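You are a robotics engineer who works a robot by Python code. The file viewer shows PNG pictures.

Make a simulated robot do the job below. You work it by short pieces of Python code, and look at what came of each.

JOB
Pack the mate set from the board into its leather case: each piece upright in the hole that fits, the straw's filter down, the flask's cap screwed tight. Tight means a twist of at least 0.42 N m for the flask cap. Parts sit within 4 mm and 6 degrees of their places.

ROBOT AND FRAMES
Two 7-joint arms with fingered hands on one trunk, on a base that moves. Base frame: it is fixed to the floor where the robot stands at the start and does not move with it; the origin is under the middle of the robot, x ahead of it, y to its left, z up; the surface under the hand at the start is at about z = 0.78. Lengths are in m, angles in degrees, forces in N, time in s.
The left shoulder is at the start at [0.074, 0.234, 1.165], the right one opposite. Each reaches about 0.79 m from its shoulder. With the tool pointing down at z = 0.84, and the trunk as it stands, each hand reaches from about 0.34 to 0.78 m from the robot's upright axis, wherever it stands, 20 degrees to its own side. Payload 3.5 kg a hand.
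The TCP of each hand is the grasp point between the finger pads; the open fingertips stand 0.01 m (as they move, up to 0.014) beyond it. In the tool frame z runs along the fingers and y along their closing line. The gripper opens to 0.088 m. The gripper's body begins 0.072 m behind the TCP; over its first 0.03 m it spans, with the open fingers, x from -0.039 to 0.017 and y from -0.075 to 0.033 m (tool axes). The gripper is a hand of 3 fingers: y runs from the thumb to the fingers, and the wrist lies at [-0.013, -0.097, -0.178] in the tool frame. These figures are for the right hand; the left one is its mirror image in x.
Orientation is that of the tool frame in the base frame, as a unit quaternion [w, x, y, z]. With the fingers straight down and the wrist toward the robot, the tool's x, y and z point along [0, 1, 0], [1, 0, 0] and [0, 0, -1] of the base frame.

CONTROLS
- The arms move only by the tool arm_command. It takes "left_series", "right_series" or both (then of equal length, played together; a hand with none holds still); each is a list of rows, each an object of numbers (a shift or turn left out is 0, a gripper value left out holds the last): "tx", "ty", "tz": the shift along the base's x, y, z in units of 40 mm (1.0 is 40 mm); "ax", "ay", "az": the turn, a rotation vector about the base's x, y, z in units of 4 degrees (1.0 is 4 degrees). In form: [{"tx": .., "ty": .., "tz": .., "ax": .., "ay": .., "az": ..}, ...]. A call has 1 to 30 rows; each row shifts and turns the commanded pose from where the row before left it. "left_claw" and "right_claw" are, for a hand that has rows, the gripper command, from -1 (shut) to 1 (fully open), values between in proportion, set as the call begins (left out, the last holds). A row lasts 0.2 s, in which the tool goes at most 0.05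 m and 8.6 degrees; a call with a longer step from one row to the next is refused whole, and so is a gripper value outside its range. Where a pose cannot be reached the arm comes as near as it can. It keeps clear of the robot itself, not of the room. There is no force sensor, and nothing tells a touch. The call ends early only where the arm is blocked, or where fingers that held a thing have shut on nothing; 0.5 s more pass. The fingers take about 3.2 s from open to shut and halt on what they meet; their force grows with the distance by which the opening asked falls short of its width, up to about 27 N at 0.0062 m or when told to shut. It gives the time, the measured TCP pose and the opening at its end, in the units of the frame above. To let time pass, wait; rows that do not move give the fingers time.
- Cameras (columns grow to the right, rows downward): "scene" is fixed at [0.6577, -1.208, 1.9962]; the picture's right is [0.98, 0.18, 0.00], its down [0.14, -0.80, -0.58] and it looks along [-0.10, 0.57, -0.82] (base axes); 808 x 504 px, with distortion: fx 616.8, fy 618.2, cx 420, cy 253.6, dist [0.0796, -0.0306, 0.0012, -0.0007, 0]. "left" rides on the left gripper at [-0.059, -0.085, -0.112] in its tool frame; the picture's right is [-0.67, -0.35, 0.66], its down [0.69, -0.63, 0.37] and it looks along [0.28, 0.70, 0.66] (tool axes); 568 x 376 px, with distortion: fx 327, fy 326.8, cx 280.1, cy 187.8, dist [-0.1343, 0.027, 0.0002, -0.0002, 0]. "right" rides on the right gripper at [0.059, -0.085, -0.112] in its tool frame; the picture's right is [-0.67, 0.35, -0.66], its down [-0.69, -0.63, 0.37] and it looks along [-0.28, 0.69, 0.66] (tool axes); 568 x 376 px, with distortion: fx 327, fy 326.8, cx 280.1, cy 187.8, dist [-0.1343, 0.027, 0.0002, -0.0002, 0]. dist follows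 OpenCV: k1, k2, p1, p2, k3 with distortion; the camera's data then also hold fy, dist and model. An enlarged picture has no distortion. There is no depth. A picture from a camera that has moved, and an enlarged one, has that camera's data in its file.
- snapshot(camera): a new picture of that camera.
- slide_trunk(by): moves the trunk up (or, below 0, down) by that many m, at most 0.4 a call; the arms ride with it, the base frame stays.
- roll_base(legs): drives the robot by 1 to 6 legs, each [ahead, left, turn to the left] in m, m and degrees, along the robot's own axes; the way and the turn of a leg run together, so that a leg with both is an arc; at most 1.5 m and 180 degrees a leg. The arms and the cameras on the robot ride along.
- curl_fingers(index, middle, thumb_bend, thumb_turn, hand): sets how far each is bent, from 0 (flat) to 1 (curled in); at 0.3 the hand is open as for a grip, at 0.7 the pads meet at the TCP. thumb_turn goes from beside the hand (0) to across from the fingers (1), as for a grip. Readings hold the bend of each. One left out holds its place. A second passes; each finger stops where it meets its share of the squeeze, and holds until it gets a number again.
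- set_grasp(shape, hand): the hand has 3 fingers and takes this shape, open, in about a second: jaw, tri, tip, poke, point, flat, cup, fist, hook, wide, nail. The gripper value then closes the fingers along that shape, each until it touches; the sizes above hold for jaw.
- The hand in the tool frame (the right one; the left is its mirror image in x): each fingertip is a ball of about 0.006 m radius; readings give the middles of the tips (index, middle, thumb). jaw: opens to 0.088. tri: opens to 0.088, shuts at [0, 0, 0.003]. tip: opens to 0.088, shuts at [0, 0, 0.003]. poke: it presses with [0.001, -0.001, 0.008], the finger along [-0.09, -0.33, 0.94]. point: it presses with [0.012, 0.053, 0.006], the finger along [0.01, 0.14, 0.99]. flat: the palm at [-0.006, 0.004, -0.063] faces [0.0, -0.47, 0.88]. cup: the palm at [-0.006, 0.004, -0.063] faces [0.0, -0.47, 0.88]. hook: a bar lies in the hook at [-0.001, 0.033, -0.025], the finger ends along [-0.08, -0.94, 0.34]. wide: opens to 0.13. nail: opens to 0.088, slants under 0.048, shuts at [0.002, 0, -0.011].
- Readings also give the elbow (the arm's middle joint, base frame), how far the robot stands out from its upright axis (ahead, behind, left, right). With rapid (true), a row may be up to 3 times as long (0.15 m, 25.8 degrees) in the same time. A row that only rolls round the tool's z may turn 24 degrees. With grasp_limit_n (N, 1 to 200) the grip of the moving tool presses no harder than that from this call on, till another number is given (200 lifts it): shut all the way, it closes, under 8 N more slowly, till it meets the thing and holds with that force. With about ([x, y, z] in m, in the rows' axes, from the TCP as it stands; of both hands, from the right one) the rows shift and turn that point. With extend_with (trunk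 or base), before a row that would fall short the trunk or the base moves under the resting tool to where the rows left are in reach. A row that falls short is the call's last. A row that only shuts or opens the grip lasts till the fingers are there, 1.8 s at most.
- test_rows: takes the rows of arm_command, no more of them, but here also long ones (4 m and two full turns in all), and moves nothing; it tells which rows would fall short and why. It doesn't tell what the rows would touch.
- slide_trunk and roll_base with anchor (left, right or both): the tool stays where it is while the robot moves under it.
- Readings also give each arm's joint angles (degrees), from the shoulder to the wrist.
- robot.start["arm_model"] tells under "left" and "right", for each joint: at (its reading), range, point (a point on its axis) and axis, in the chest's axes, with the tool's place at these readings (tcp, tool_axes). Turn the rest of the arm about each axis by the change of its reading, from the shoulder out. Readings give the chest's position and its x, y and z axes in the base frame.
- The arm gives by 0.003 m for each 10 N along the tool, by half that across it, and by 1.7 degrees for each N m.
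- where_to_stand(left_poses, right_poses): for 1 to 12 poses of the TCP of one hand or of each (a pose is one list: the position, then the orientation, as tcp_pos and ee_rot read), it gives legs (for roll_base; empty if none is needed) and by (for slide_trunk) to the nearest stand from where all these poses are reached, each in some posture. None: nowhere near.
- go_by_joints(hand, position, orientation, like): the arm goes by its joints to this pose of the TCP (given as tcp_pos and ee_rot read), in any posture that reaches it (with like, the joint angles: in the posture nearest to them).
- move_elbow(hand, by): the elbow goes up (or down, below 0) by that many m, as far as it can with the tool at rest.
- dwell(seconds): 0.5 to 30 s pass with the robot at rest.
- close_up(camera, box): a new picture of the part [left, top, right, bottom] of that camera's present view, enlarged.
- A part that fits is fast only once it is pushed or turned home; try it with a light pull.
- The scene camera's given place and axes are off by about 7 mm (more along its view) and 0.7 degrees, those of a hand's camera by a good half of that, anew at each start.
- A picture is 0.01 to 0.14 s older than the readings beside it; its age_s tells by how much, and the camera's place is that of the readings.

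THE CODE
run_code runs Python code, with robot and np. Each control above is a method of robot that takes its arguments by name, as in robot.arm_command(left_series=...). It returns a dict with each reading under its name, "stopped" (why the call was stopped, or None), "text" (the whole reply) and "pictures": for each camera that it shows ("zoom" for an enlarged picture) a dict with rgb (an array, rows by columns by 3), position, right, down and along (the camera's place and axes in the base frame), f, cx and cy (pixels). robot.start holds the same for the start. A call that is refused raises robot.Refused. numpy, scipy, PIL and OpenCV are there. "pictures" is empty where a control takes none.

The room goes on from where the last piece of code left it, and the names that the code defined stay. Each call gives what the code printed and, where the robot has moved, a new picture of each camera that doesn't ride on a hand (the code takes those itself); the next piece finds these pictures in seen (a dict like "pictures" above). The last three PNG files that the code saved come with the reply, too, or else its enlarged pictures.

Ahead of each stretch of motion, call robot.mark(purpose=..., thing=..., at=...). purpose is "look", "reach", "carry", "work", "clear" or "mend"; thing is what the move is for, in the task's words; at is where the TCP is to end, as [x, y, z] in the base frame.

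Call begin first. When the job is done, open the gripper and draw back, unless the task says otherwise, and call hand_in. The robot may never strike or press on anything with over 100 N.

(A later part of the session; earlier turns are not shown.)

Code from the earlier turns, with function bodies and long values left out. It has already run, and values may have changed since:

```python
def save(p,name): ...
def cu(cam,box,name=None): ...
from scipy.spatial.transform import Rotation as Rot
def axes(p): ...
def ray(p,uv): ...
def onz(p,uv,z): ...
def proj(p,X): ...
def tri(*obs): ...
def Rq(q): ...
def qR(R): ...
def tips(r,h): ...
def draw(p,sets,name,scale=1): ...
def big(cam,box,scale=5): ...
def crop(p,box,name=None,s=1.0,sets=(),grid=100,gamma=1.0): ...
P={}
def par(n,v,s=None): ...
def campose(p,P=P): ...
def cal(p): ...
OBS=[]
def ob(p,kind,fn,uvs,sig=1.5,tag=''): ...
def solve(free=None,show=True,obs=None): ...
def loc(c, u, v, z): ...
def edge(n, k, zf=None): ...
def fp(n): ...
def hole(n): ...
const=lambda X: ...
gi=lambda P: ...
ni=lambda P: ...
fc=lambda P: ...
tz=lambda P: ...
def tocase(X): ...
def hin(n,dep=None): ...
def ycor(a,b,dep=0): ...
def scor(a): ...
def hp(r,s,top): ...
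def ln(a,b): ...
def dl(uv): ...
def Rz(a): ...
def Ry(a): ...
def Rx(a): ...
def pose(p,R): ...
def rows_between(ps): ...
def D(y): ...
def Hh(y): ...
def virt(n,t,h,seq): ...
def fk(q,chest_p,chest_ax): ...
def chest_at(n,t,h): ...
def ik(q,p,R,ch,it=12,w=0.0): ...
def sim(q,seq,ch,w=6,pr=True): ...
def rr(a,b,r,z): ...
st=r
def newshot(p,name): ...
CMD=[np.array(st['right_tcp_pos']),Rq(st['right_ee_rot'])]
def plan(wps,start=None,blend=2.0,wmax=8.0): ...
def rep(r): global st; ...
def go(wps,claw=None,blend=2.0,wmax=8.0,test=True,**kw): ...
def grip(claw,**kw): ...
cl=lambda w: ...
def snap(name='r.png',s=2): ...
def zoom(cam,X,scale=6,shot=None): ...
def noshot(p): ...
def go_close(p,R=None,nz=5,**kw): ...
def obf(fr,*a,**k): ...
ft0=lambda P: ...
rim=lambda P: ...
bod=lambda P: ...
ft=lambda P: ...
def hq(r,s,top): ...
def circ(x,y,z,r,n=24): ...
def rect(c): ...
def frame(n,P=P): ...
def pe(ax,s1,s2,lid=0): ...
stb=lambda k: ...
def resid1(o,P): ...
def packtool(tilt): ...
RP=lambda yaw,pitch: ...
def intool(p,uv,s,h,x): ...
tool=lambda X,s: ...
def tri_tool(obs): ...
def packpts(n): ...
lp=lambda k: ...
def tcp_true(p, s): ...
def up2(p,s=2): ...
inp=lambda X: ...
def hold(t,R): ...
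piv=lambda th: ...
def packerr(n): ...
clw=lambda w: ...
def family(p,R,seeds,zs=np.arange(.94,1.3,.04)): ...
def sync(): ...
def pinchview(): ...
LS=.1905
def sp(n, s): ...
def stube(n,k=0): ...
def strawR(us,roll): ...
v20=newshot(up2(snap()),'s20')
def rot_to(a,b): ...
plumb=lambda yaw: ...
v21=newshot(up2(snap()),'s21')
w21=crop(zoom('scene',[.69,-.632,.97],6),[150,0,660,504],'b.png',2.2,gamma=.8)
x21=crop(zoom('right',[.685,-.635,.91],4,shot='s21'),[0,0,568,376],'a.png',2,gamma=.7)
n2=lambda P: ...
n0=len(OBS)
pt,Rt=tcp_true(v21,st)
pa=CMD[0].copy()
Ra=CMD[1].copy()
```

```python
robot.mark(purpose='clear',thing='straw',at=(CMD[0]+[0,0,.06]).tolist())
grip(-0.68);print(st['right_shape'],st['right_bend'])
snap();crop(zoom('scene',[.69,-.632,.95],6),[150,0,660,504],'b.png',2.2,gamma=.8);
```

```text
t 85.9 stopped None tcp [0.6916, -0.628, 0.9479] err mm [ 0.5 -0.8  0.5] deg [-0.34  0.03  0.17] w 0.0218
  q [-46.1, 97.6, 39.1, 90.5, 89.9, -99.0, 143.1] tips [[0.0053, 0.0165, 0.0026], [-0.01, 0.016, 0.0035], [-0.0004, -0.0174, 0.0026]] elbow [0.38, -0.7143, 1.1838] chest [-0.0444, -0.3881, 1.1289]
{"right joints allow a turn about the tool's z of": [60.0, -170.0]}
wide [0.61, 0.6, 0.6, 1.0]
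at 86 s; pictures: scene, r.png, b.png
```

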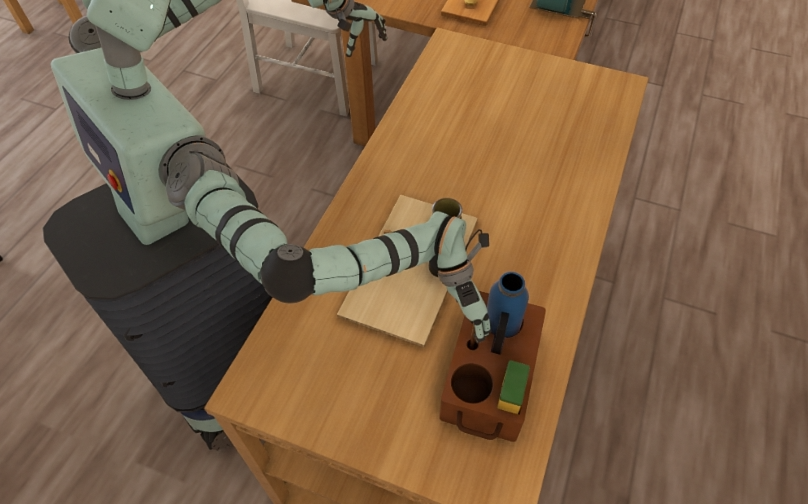

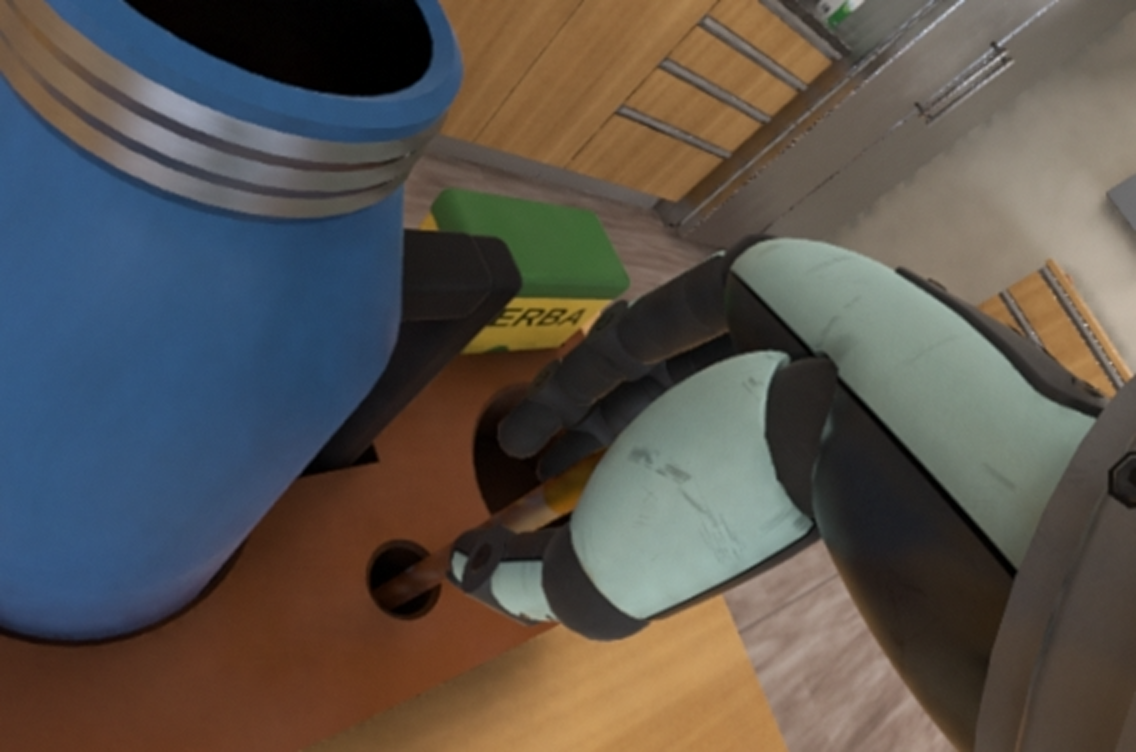

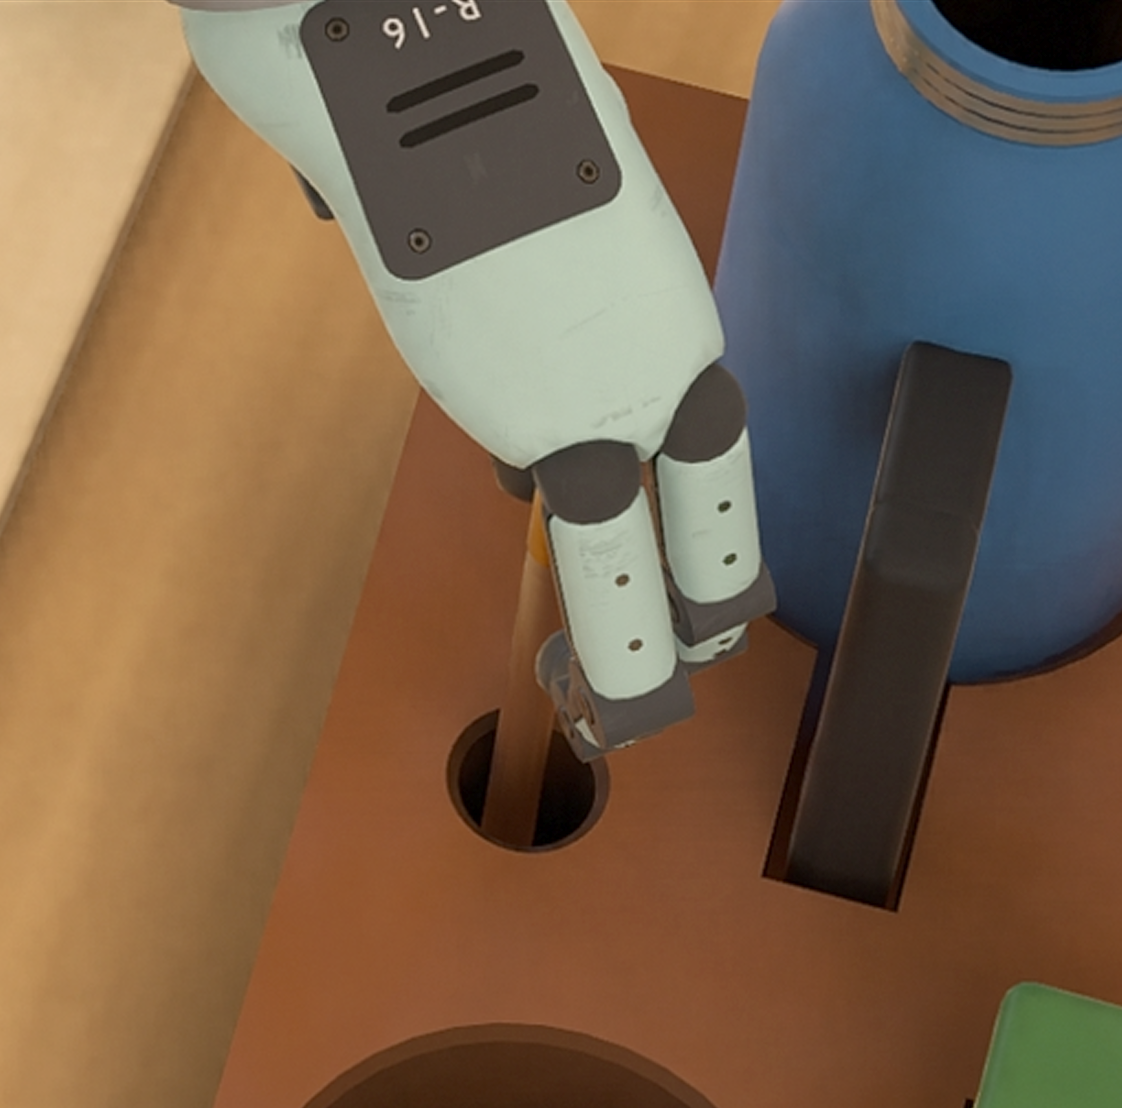

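```python
RG=D(60);pG=np.array([*P['gourd'][:2],P['gourd'][2]-.010])-RG@[-.002,0,0]
pG1=np.array([*P['hG'][:2],pG[2]+P['case'][5]-P['board'][5]])-RG@[-.002,0,0]
w1=[(CMD[0]+[-.002,0,.065],CMD[1],.018)]
w2=[([.63,-.56,1.03],D(-25),.035),(pG+[0,-.01,.09],RG,.035),(pG+[0,0,.05],RG,.015)]
w3=[(pG,RG),(pG+[0,0,.04],RG),([.58,-.62,1.0],RG),(pG1+[0,0,.02],RG),(pG1-[0,0,.052],RG)]
print(robot.test_rows(right_series=rows_between([tuple(CMD)]+[(np.array(w[0]),w[1]) for w in w1+w2+w3]))['text'])
go(w1,blend=1)
robot.mark(purpose='reach',thing='gourd',at=pG.tolist())
go(w2,claw=clw(.094),blend=3,wmax=7.5,grasp_limit_n=15)
v22=newshot(up2(snap()),'s22');w22=crop(zoom('scene',[.72,-.65,.92],5),[100,0,700,504],'b.png',2,gamma=.8)
```

```text
every row is in reach
right fingertips at the last pose, as now bent (base frame): [[0.699, -0.696, 0.906], [0.712, -0.702, 0.906], [0.687, -0.727, 0.907]]
5 rows
t 87.5 stopped None tcp [0.6889, -0.6271, 1.0125] err mm [-0.2  0.1  0.1] deg [-0.27 -0.2   0.06] w 0.0218
  q [-44.3, 94.7, 51.5, 90.4, 95.5, -114.4, 141.6] tips [[0.0053, 0.0165, 0.0026], [-0.01, 0.016, 0.0035], [-0.0004, -0.0174, 0.0026]] elbow [0.3727, -0.7259, 1.1809] chest [-0.0445, -0.3881, 1.1289]
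{"right joints allow a turn about the tool's z of": [30.0, -170.0]}
22 rows
t 92.5 stopped None tcp [0.59, -0.2925, 0.9229] err mm [ 0.6  0.9 -0.5] deg [0.03 0.11 0.09] w 0.0925
  q [-41.7, 128.4, 23.2, 100.2, 117.7, -19.6, 12.8] tips [[0.0049, 0.0486, 0.0033], [-0.0096, 0.0536, 0.0016], [-0.0003, -0.0528, -0.0001]] elbow [0.4199, -0.5854, 1.2633] chest [-0.0439, -0.3889, 1.1281]
{"right joints allow a turn about the tool's z of": [0.0, 0.0]}
at 93 s; pictures: scene, r.png, b.png
```

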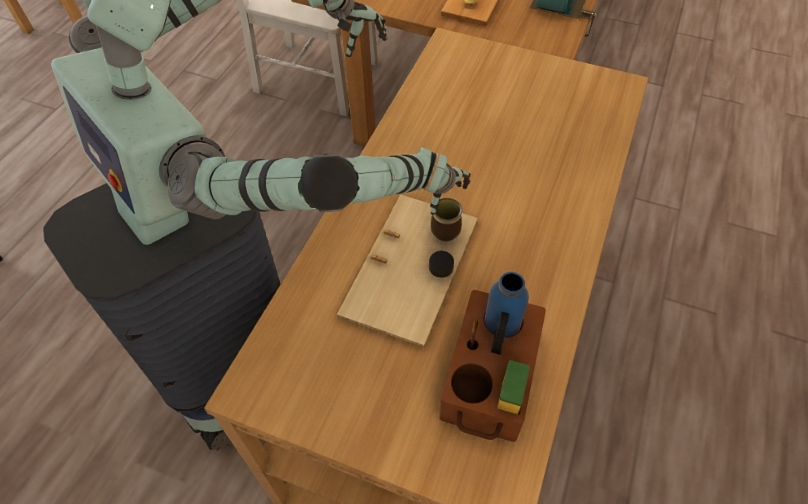

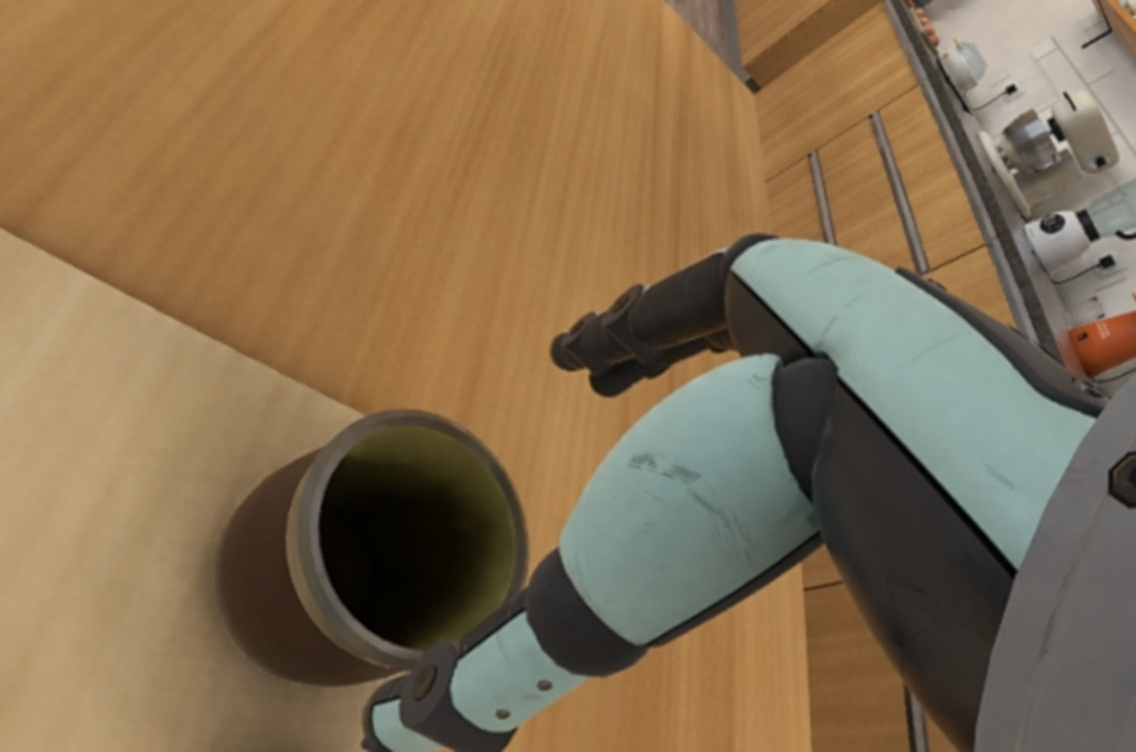

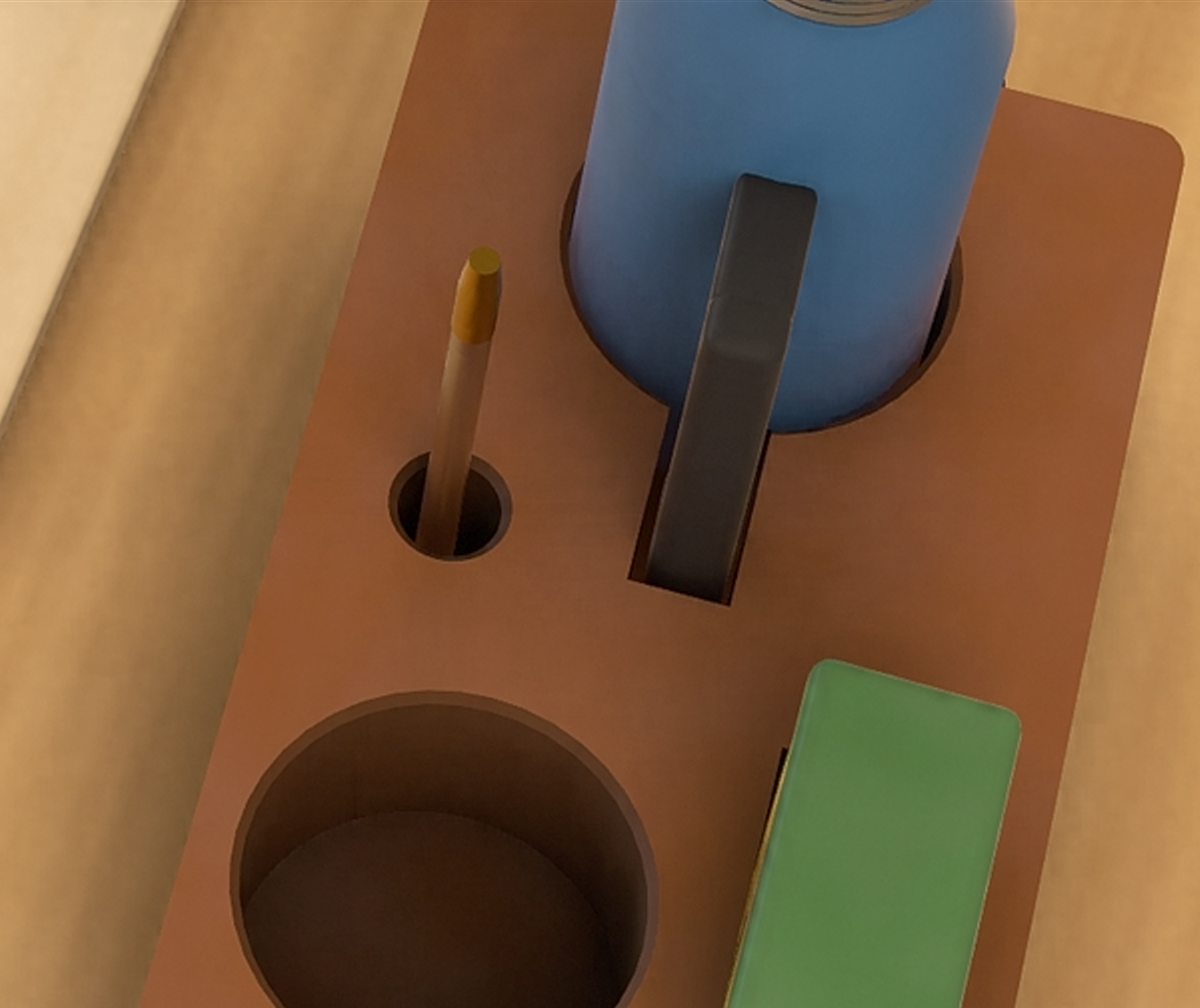

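```python
n0=len(OBS)
ob(v22,'circ',gi,[(319,525),(408,425),(516,545),(415,648),(347,457)],1.5);ob(v22,'line',edge('board','l'),[(2,228),(360,412)],1.5);ob(v22,'line',edge('table','f'),[(755,98),(772,232),(803,565),(811,748)],1.5);ob(v22,'line',edge('table','l'),[(666,2),(752,92)],1.5)
solve(free=['s22'],obs=OBS[n0:]);pt,Rt=tcp_true(v22,st);e=pt-CMD[0];print(e,(P['gourd'][:3]-pt)@Rt)
ch=(np.array(st['chest position']),st['chest axes'])
seq=[(pG+[0,0,.025],RG)]+w3[:2]+[([.58,-.4,.96],RG),([.58,-.5,.98],RG)]+w3[2:]
sim(st['right_joint angles'],seq,ch,w=2);family(CMD[0],RG,[st['right_joint angles']],zs=[1.26,1.24,1.22,1.2,1.18,1.16,1.14,1.1])
```

```text
cost 1.9850257186476101 25
s22 [ 0.0004 -0.0003  0.0001 -0.0002  0.0001 -0.0001] +- [0.0004 0.0003 0.0005 0.0014 0.0012 0.0014]
[ 0.0009  0.0012 -0.0002] [-0.0019 -0.0015  0.0398]
[ 0.59 -0.29  0.9 ] [-49. 131.  25.  98. 118. -13.  10.] 0.0 elb [ 0.42 -0.57  1.25]
[ 0.59 -0.29  0.87] [-55. 134.  27.  97. 117.  -8.   9.] 0.0 elb [ 0.43 -0.56  1.25]
[ 0.59 -0.29  0.91] [-46. 129.  25.  99. 118. -17.  11.] 0.0 elb [ 0.42 -0.58  1.26]
[ 0.58 -0.4   0.96] [-28.  89.  37. 109. 108. -61.  17.] 0.0001 elb [ 0.38 -0.73  1.14]
[ 0.58 -0.5   0.98] [-36.  74.  55. 107. 118. -79.   7.] 0.0 elb [ 0.33 -0.77  1.1 ]
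[ 0.58 -0.62  1.  ] [-41.  65.  69.  96. 131. -96.  -6.] 0.0 elb [ 0.28 -0.79  1.08]
[ 0.7  -0.71  0.98] [ -13.   84.   47.   36.  136. -108.  -35.] 0.0001 elb [ 0.39 -0.71  1.11]
[ 0.7  -0.71  0.91] [  -8.   77.   43.   37.  129. -102.  -42.] 0.0 elb [ 0.39 -0.71  1.07]
   [ 0.42 -0.58  1.26] [-43. 129.  24.  99. 119. -19.  12.] margin 18 0.0
   [ 0.42 -0.6   1.24] [-55. 124.  40.  99. 110. -26.  19.] margin 11 0.0
   [ 0.43 -0.61  1.22] [-75. 121.  64.  98. 105. -32.  22.] margin -9 0.0
   [ 0.43 -0.62  1.2 ] [-103.  120.   96.   98.  100.  -38.   24.] margin -37 0.0
   [ 0.43 -0.63  1.18] [-128.  122.  124.   98.   96.  -43.   26.] margin -62 0.0
   [ 0.43 -0.64  1.16] [-144.  125.  143.   99.   94.  -49.   27.] margin -78 0.0
   [ 0.42 -0.64  1.14] [-152.  128.  155.   99.   92.  -54.   27.] margin -86 0.0
   [ 0.42 -0.64  1.1 ] [-159.  136.  169.  100.   90.  -64.   27.] margin -93 0.0
at 93 s; pictures: none, as the robot has not moved
```

```python
go([(pG-e,RG,.01)],blend=2)
if np.linalg.norm(np.array(st['right_tcp_pos'])-pG)<.004:
    grip(-1,grasp_limit_n=15);print(st['right_bend'])
v23=newshot(up2(snap()),'s23');w23=crop(zoom('scene',pG,6),[150,0,660,504],None,2,gamma=.8);draw(cal(w23),[circ(*P['gourd'])],'b.png')
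```

```text
7 rows
t 94.3 stopped None tcp [0.589, -0.2939, 0.873] err mm [ 0.5  0.7 -0.6] deg [0.03 0.11 0.09] w 0.0926
  q [-53.3, 133.6, 24.8, 98.0, 115.5, -7.9, 10.5] tips [[0.0047, 0.0492, 0.0017], [-0.0096, 0.0536, 0.0016], [-0.0003, -0.0528, -0.0001]] elbow [0.427, -0.5583, 1.2502] chest [-0.0438, -0.3889, 1.1281]
{"right joints allow a turn about the tool's z of": [0.0, 0.0]}
t 96.6 stopped None tcp [0.589, -0.294, 0.873] err mm [ 0.5  0.6 -0.6] deg [-0.08  0.14  0.09] w 0.0642
  q [-53.2, 133.6, 24.8, 98.0, 115.5, -7.9, 10.5] tips [[0.0048, 0.0407, 0.0047], [-0.0097, 0.0354, 0.002], [0.0007, -0.0348, 0.0033]] elbow [0.427, -0.5583, 1.2502] chest [-0.0438, -0.3889, 1.128]
{"right joints allow a turn about the tool's z of": [0.0, 0.0]}
[0.37, 0.42, 0.44, 0.99]
at 97 s; pictures: scene, r.png, b.png
```

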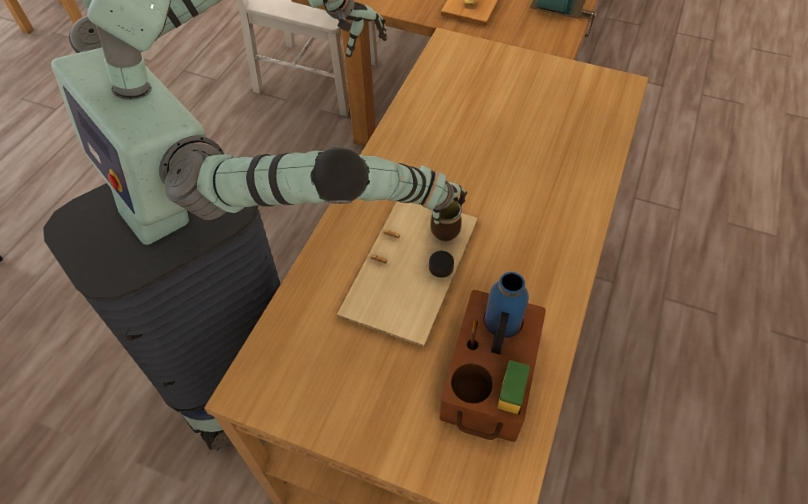

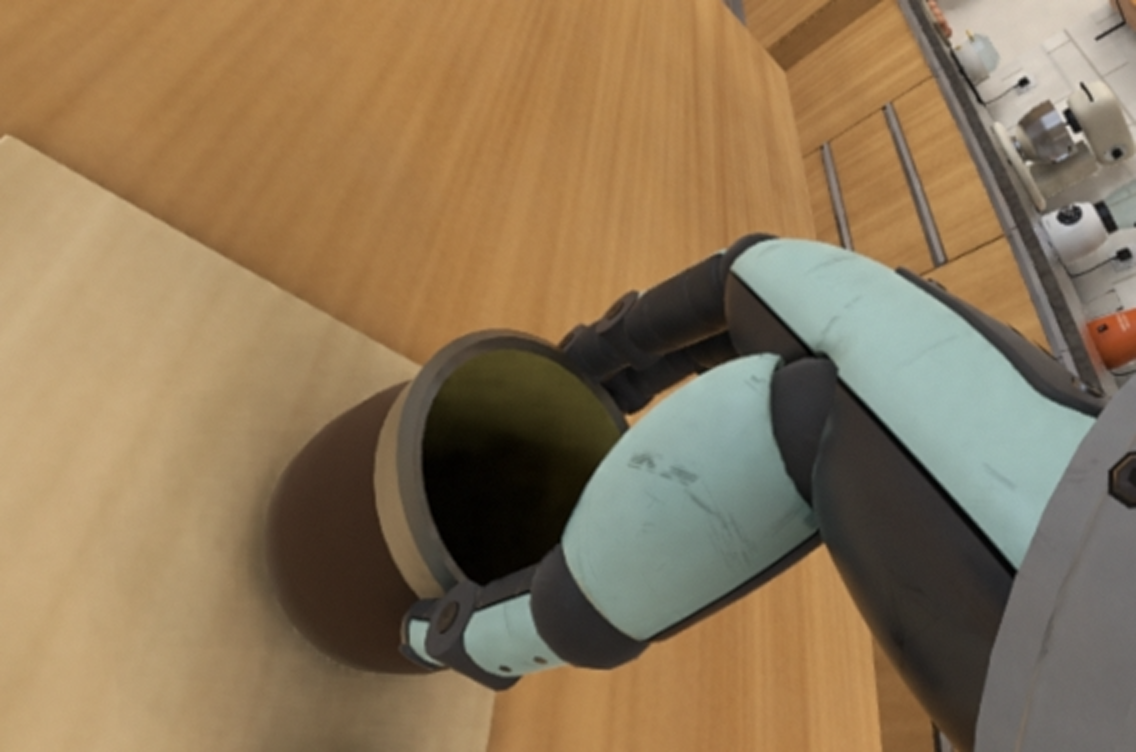

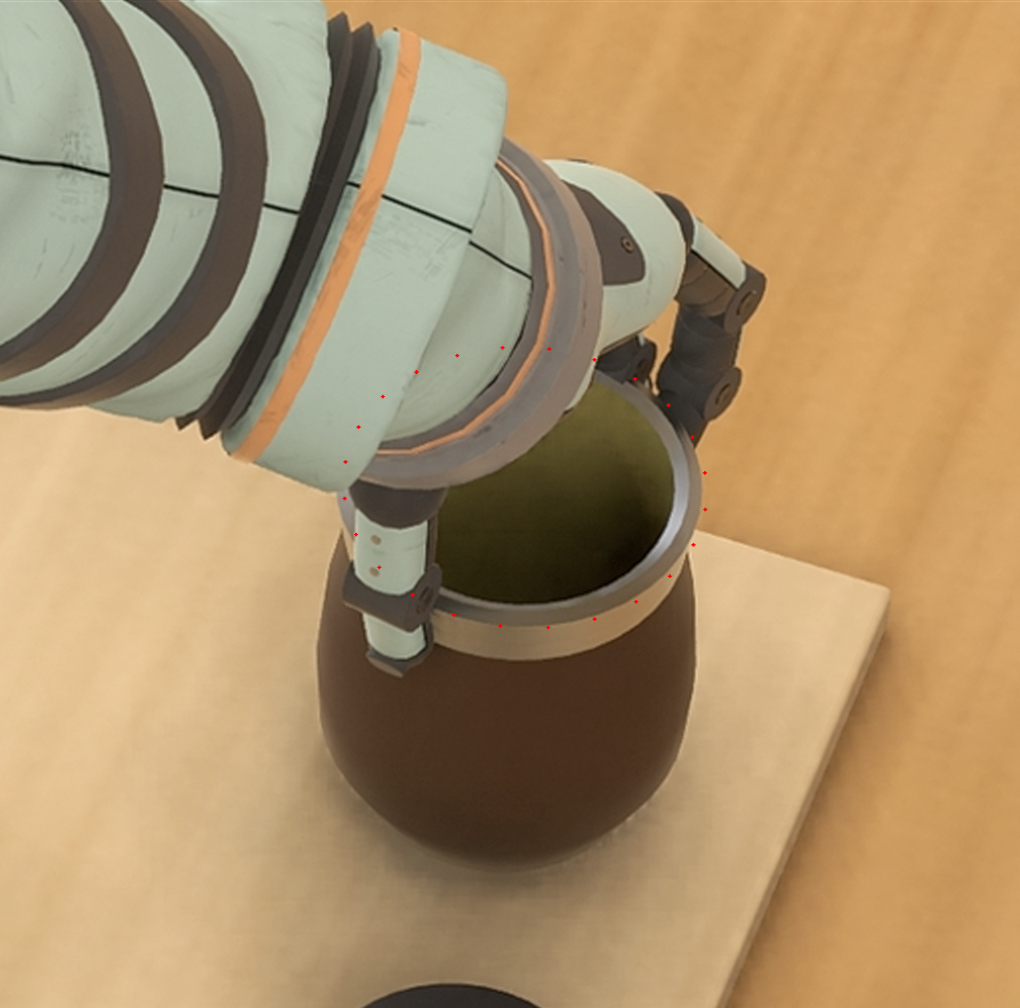

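```python
robot.mark(purpose='carry',thing='gourd',at=(pG1-[0,0,.0515]).tolist())
go([(CMD[0]+[0,-.002,.025],RG,.01)],blend=1.5);print(st['right_bend']);snap();
```

```text
4 rows
t 97.7 stopped None tcp [0.5901, -0.2963, 0.8987] err mm [1.6 0.3 0.1] deg [0.03 0.11 0.09] w 0.0623
  q [-46.9, 130.2, 23.6, 99.7, 115.8, -13.9, 12.0] tips [[0.0047, 0.0405, 0.0045], [-0.0101, 0.0372, 0.0034], [-0.0003, -0.0349, 0.0041]] elbow [0.4273, -0.5728, 1.2561] chest [-0.0435, -0.3889, 1.128]
{"right joints allow a turn about the tool's z of": [10.0, 0.0]}
[0.38, 0.42, 0.45, 0.99]
at 98 s; pictures: scene, r.png
```

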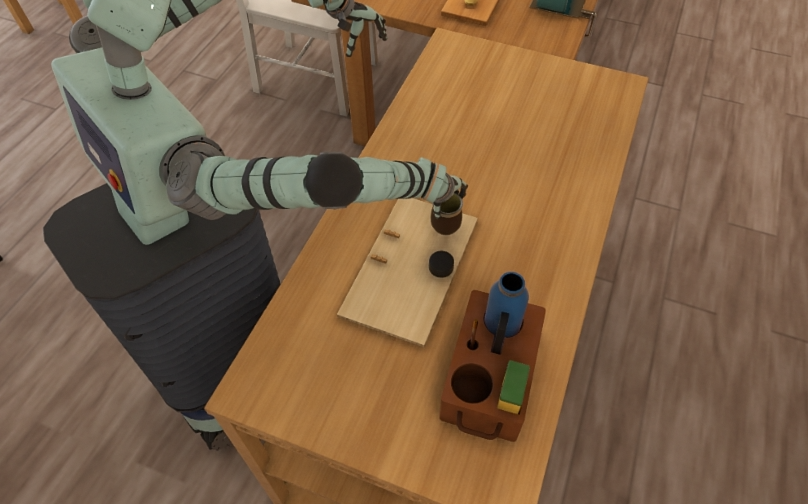

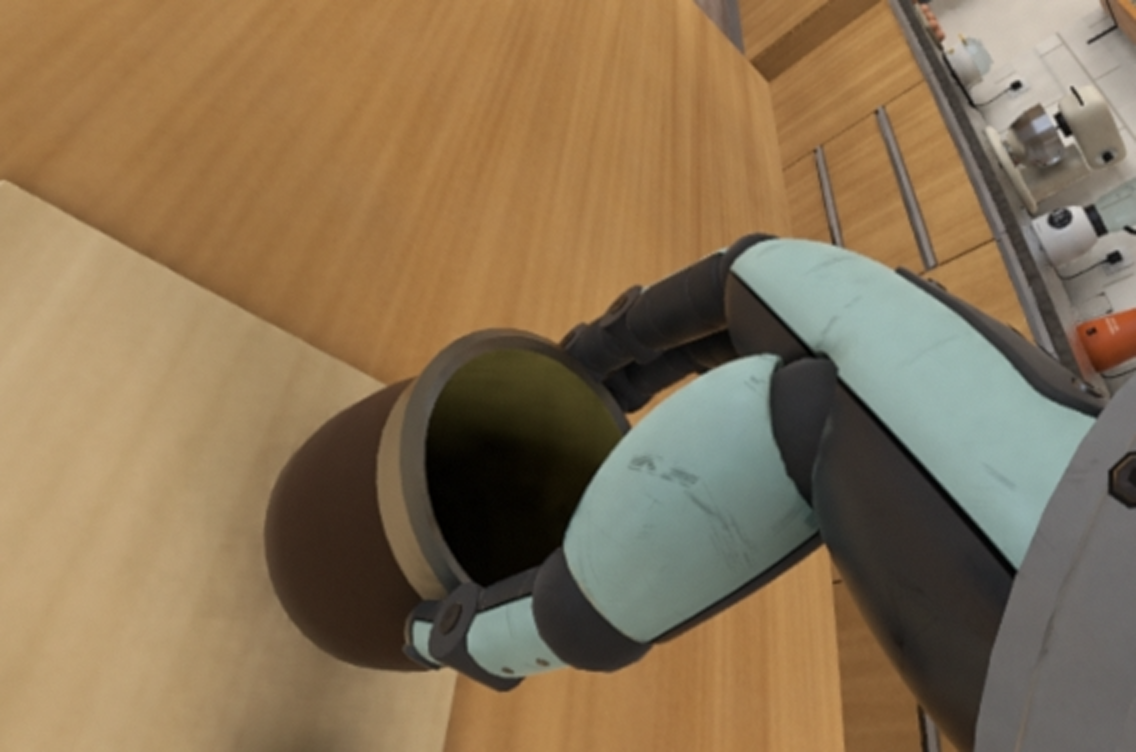

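```python
go([([.585,-.32,.95],RG,.022),([.565,-.55,.985],RG,.03),([.595,-.725,.992],RG,.035),(pG1+[0,0,.014],RG,.022)],blend=3)
v24=newshot(up2(snap()),'s24');w24=crop(zoom('scene',pG1-[0,0,.03],6),[100,0,700,504],'b.png',2,gamma=.7)
```

```text
24 rows
t 103.7 stopped None tcp [0.6955, -0.7134, 0.9746] err mm [ 0.3 -0.7 -0.7] deg [0.03 0.11 0.09] w 0.0619
  q [-16.3, 83.9, 47.3, 38.7, 137.9, -105.6, -35.4] tips [[0.0047, 0.0405, 0.0045], [-0.0086, 0.0374, 0.0025], [0.0007, -0.0338, 0.0029]] elbow [0.3825, -0.7215, 1.1135] chest [-0.0445, -0.3893, 1.1288]
{"right joints allow a turn about the tool's z of": [160.0, 0.0]}
at 104 s; pictures: scene, r.png, b.png
```

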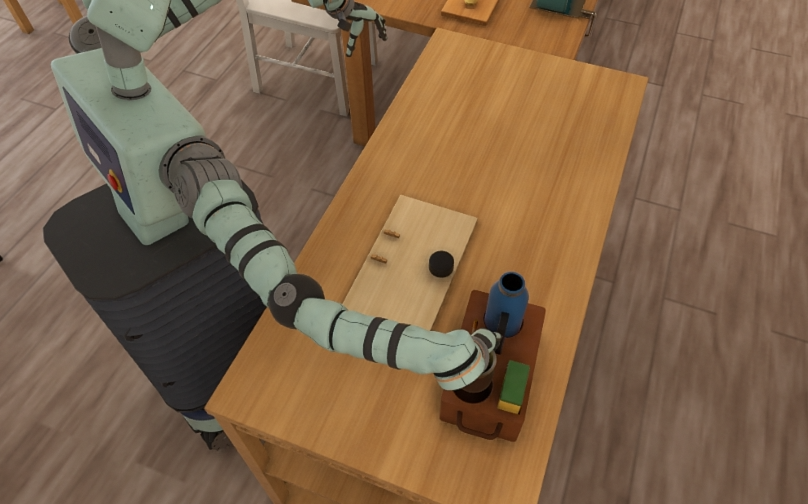

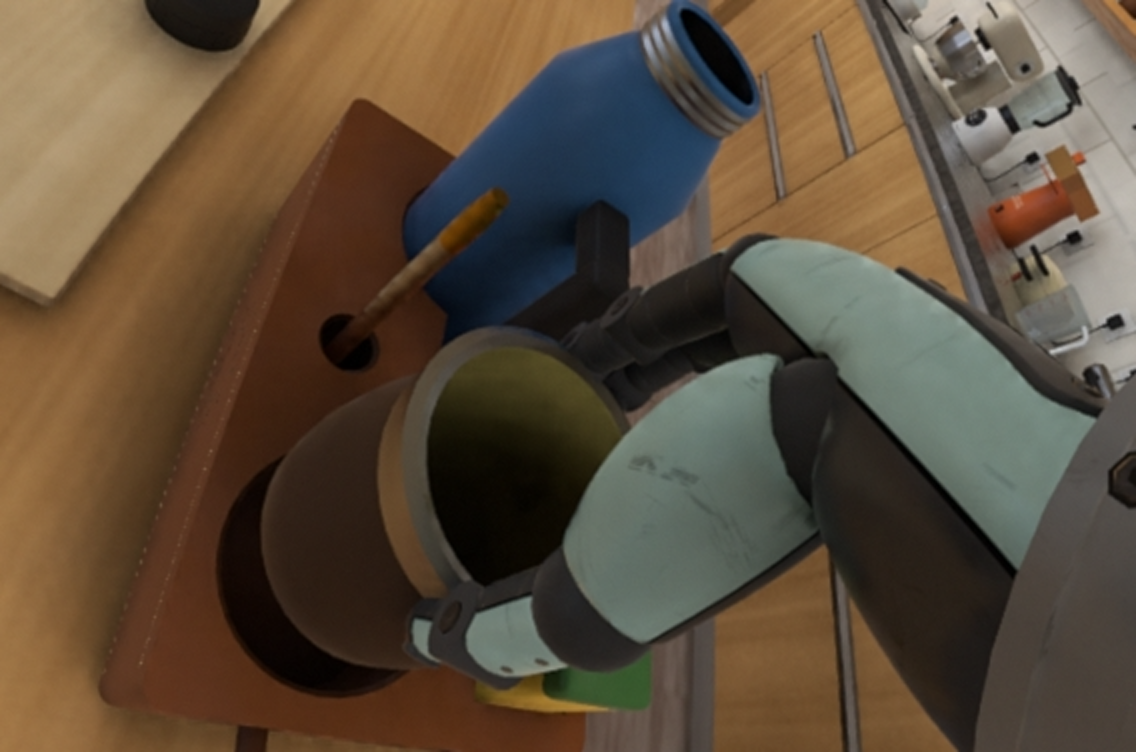

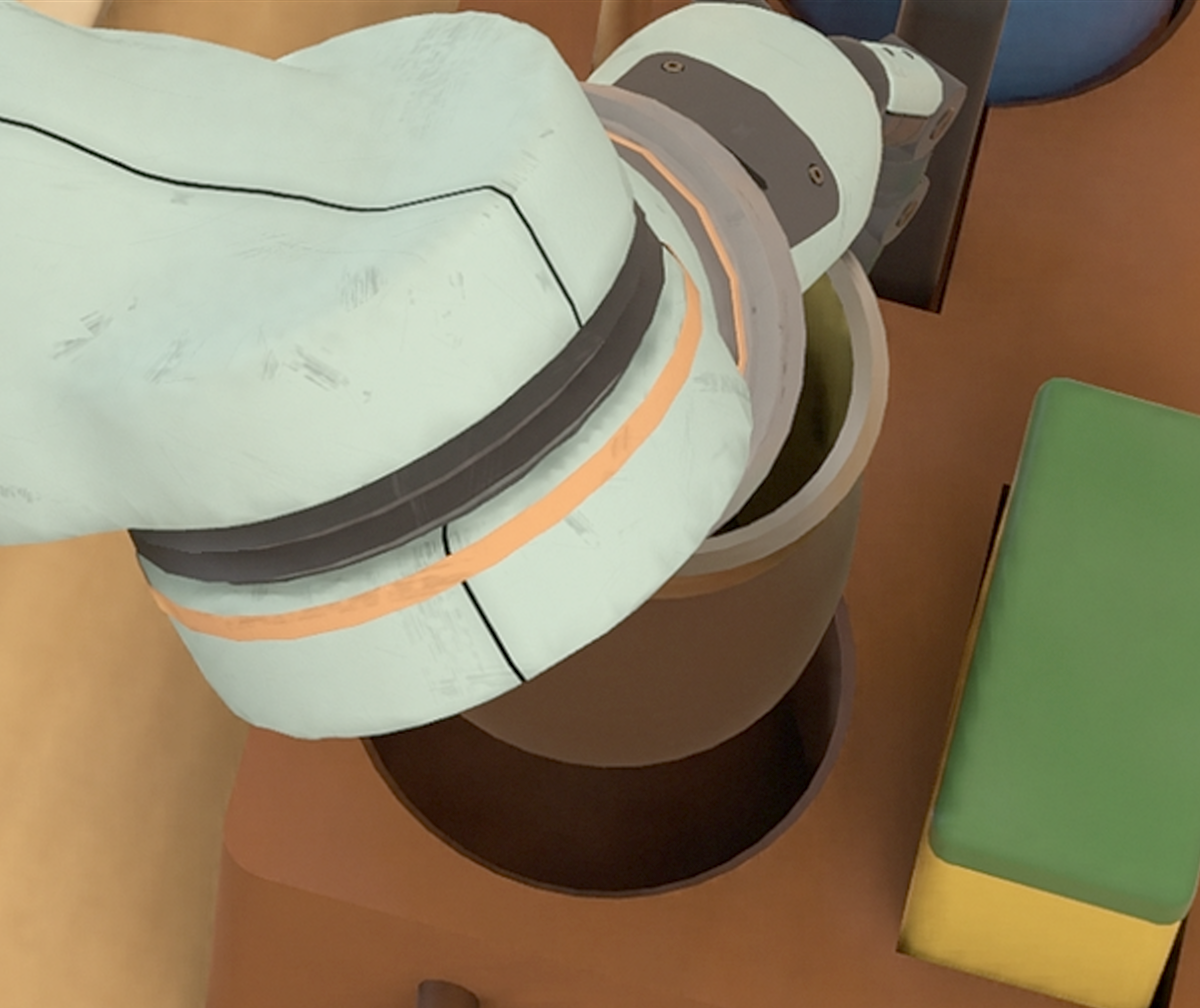

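```python
n0=len(OBS);par('belly',[.058,.036]);par('g24',[*P['hG'][:2],.985,0,0])
ob(v22,'circ',lambda P:[*P['gourd'][:2],P['gourd'][2]-P['belly'][0],P['belly'][1]],[(216,575),(246,655),(330,686),(250,494)],1.5)
ob(v20,'circ',lambda P:[*P['gourd'][:2],P['gourd'][2]-P['belly'][0],P['belly'][1]],[(331,232),(405,304)],3)
ob(v24,'circ',hole('hG'),[(215,570),(250,660),(345,698),(245,484)],1.5);ob(v24,'circ',hole('hS'),[(317,337),(380,349),(353,372),(343,313)],1.5);ob(v24,'line',edge('case','l'),[(367,100),(454,157)],1.5);ob(v24,'line',edge('board','f'),[(294,2),(52,295)],2)
obf('g24',v24,'circ',lambda P:[0,0,0,P['gourd_ri'][0]],[(427,455),(512,346),(620,431),(478,583),(450,378)],1.5);obf('g24',v24,'circ',lambda P:[0,0,-P['belly'][0],P['belly'][1]],[(261,530),(298,629),(395,669),(300,440)],1.5)
obf('g24',w24,'circ',lambda P:[0,0,0,P['gourd_ri'][0]],[(853,370),(828,272),(800,492),(715,537)],3)
solve(free=['belly','g24','s24'],obs=OBS[n0:]);del OBS[n0:]
t,R=frame('g24');print('rim err',P['hG'][:2]-t[:2],'belly err',P['hG'][:2]-(t-R[:,2]*.055)[:2],'tilt',np.degrees(P['g24'][3:]))
print('straw tip',tri((cal(v24),(499,197)),(cal(w22),(484,261))),P['hS'])
```

```text
cost 6.391874733831115 50
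s24 [-0.0001  0.001   0.0001 -0.0003 -0.0002 -0.0003] +- [0.0004 0.0004 0.0005 0.0014 0.0014 0.0016]
belly [0.0691 0.0373] +- [0.0012 0.0003]
g24 [ 0.6965 -0.7118  0.9853  0.0142  0.0257] +- [0.0003 0.0004 0.0007 0.0061 0.0067]
rim err [ 0.0004 -0.0019] belly err [ 0.0018 -0.0027] tilt [0.812 1.472]
straw tip (array([ 0.6873, -0.6317,  0.9785]), [0.0002, 0.0002]) [ 0.6889 -0.6322  0.0124]
at 104 s; pictures: none, as the robot has not moved
```

```python
pa=CMD[0]+[.0007,-.0019,0];Ra=Rot.from_rotvec([-.010,-.02,0]).as_matrix()@CMD[1]
go([(pa-[0,0,.015],Ra,.01),(pa-[0,0,.057],Ra,.01),(pa-[0,0,.0655],Ra,.004)],blend=1.5)
v25=newshot(up2(snap()),'s25');crop(zoom('scene',pG1-[0,0,.05],6),[100,0,700,504],'b.png',2,gamma=.7);
```

```text
10 rows
t 105.9 stopped None tcp [0.6949, -0.7151, 0.9094] err mm [-1.  -0.5 -0.4] deg [ 0.2   0.18 -0.13] w 0.0618
  q [-12.6, 77.0, 43.7, 40.6, 131.3, -98.5, -42.3] tips [[0.004, 0.0414, 0.0042], [-0.008, 0.0369, 0.0039], [0.0007, -0.0338, 0.0029]] elbow [0.3768, -0.7233, 1.0781] chest [-0.0444, -0.3892, 1.1288]
{"right joints allow a turn about the tool's z of": [150.0, -10.0]}
at 106 s; pictures: scene, r.png, b.png
```

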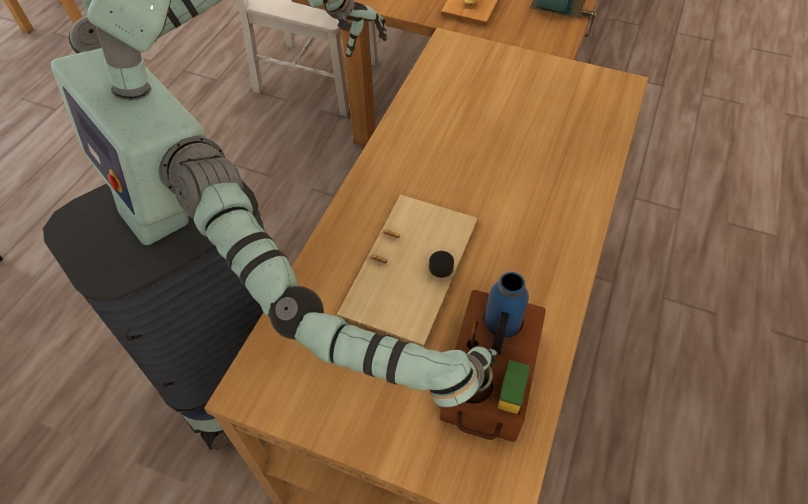

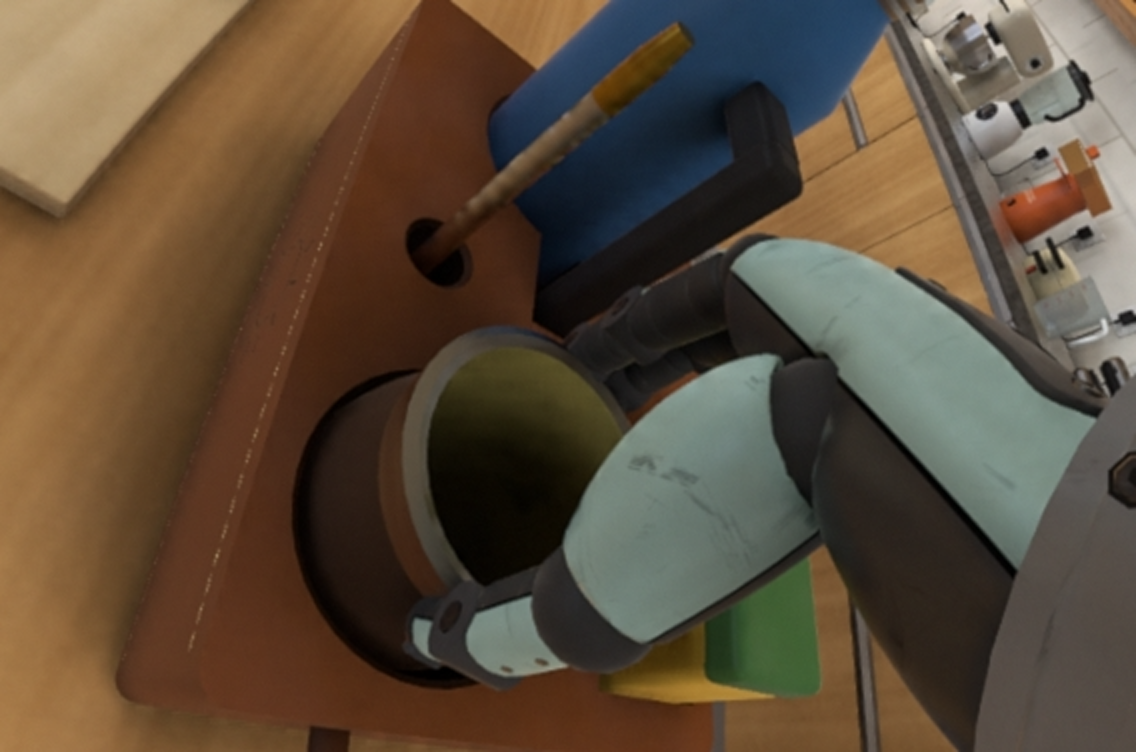

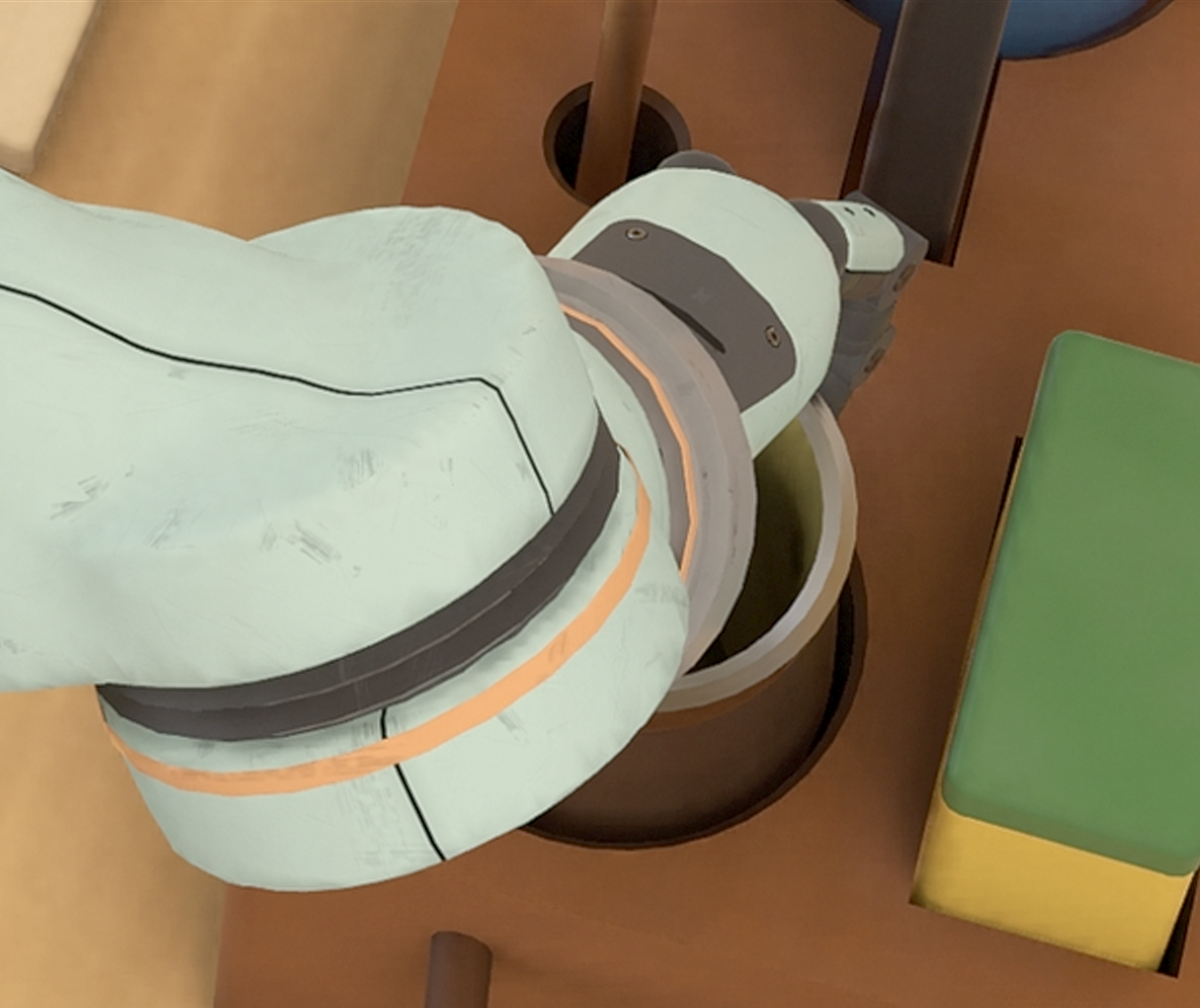

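```python
robot.mark(purpose='clear',thing='gourd',at=(CMD[0]+[0,0,.045]).tolist())
grip(clw(.084))
RC=D(70);pC=np.array([*P['cap'][:2],P['cap'][2]-.009])-RC@[-.002,0,0];print(P['cap'],P['board'][5])
robot.mark(purpose='reach',thing='flask cap',at=pC.tolist())
go([(CMD[0]+[0,0,.045],CMD[1],.015),([.595,-.715,.965],D(62),.03),([.57,-.52,.92],RC,.035),(pC+[0,0,.07],RC,.03),(pC+[0,0,.04],RC,.015)],blend=2)
v26=newshot(up2(snap()),'s26');w26=crop(zoom('scene',[.72,-.66,.92],4),[150,0,680,504],'b.png',2,gamma=.8)
```

```text
t 107.4 stopped None tcp [0.6945, -0.7151, 0.9099] err mm [-1.4 -0.5  0.1] deg [ 0.2   0.18 -0.13] w 0.0879
  q [-12.6, 77.0, 43.7, 40.5, 131.3, -98.6, -42.2] tips [[0.0049, 0.0496, 0.002], [-0.0088, 0.048, 0.0033], [0.0, -0.0489, 0.0024]] elbow [0.3768, -0.7233, 1.0781] chest [-0.0448, -0.3891, 1.1288]
{"right joints allow a turn about the tool's z of": [150.0, -10.0]}
[ 0.595  -0.3979  0.8197  0.029 ] 0.792808419089533
21 rows
t 112.5 stopped None tcp [0.5941, -0.3987, 0.8506] err mm [ 1.  -1.5 -0.1] deg [ 0.15  0.21 -0.15] w 0.0821
  q [-6.8, 72.7, 13.4, 100.1, 102.7, -63.9, -2.7] tips [[0.0052, 0.0455, 0.0028], [-0.0088, 0.048, 0.0033], [0.0, -0.0489, 0.0024]] elbow [0.3766, -0.7089, 1.038] chest [-0.0449, -0.3905, 1.1311]
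{"right joints allow a turn about the tool's z of": [110.0, -240.0]}
at 113 s; pictures: scene, r.png, b.png
```

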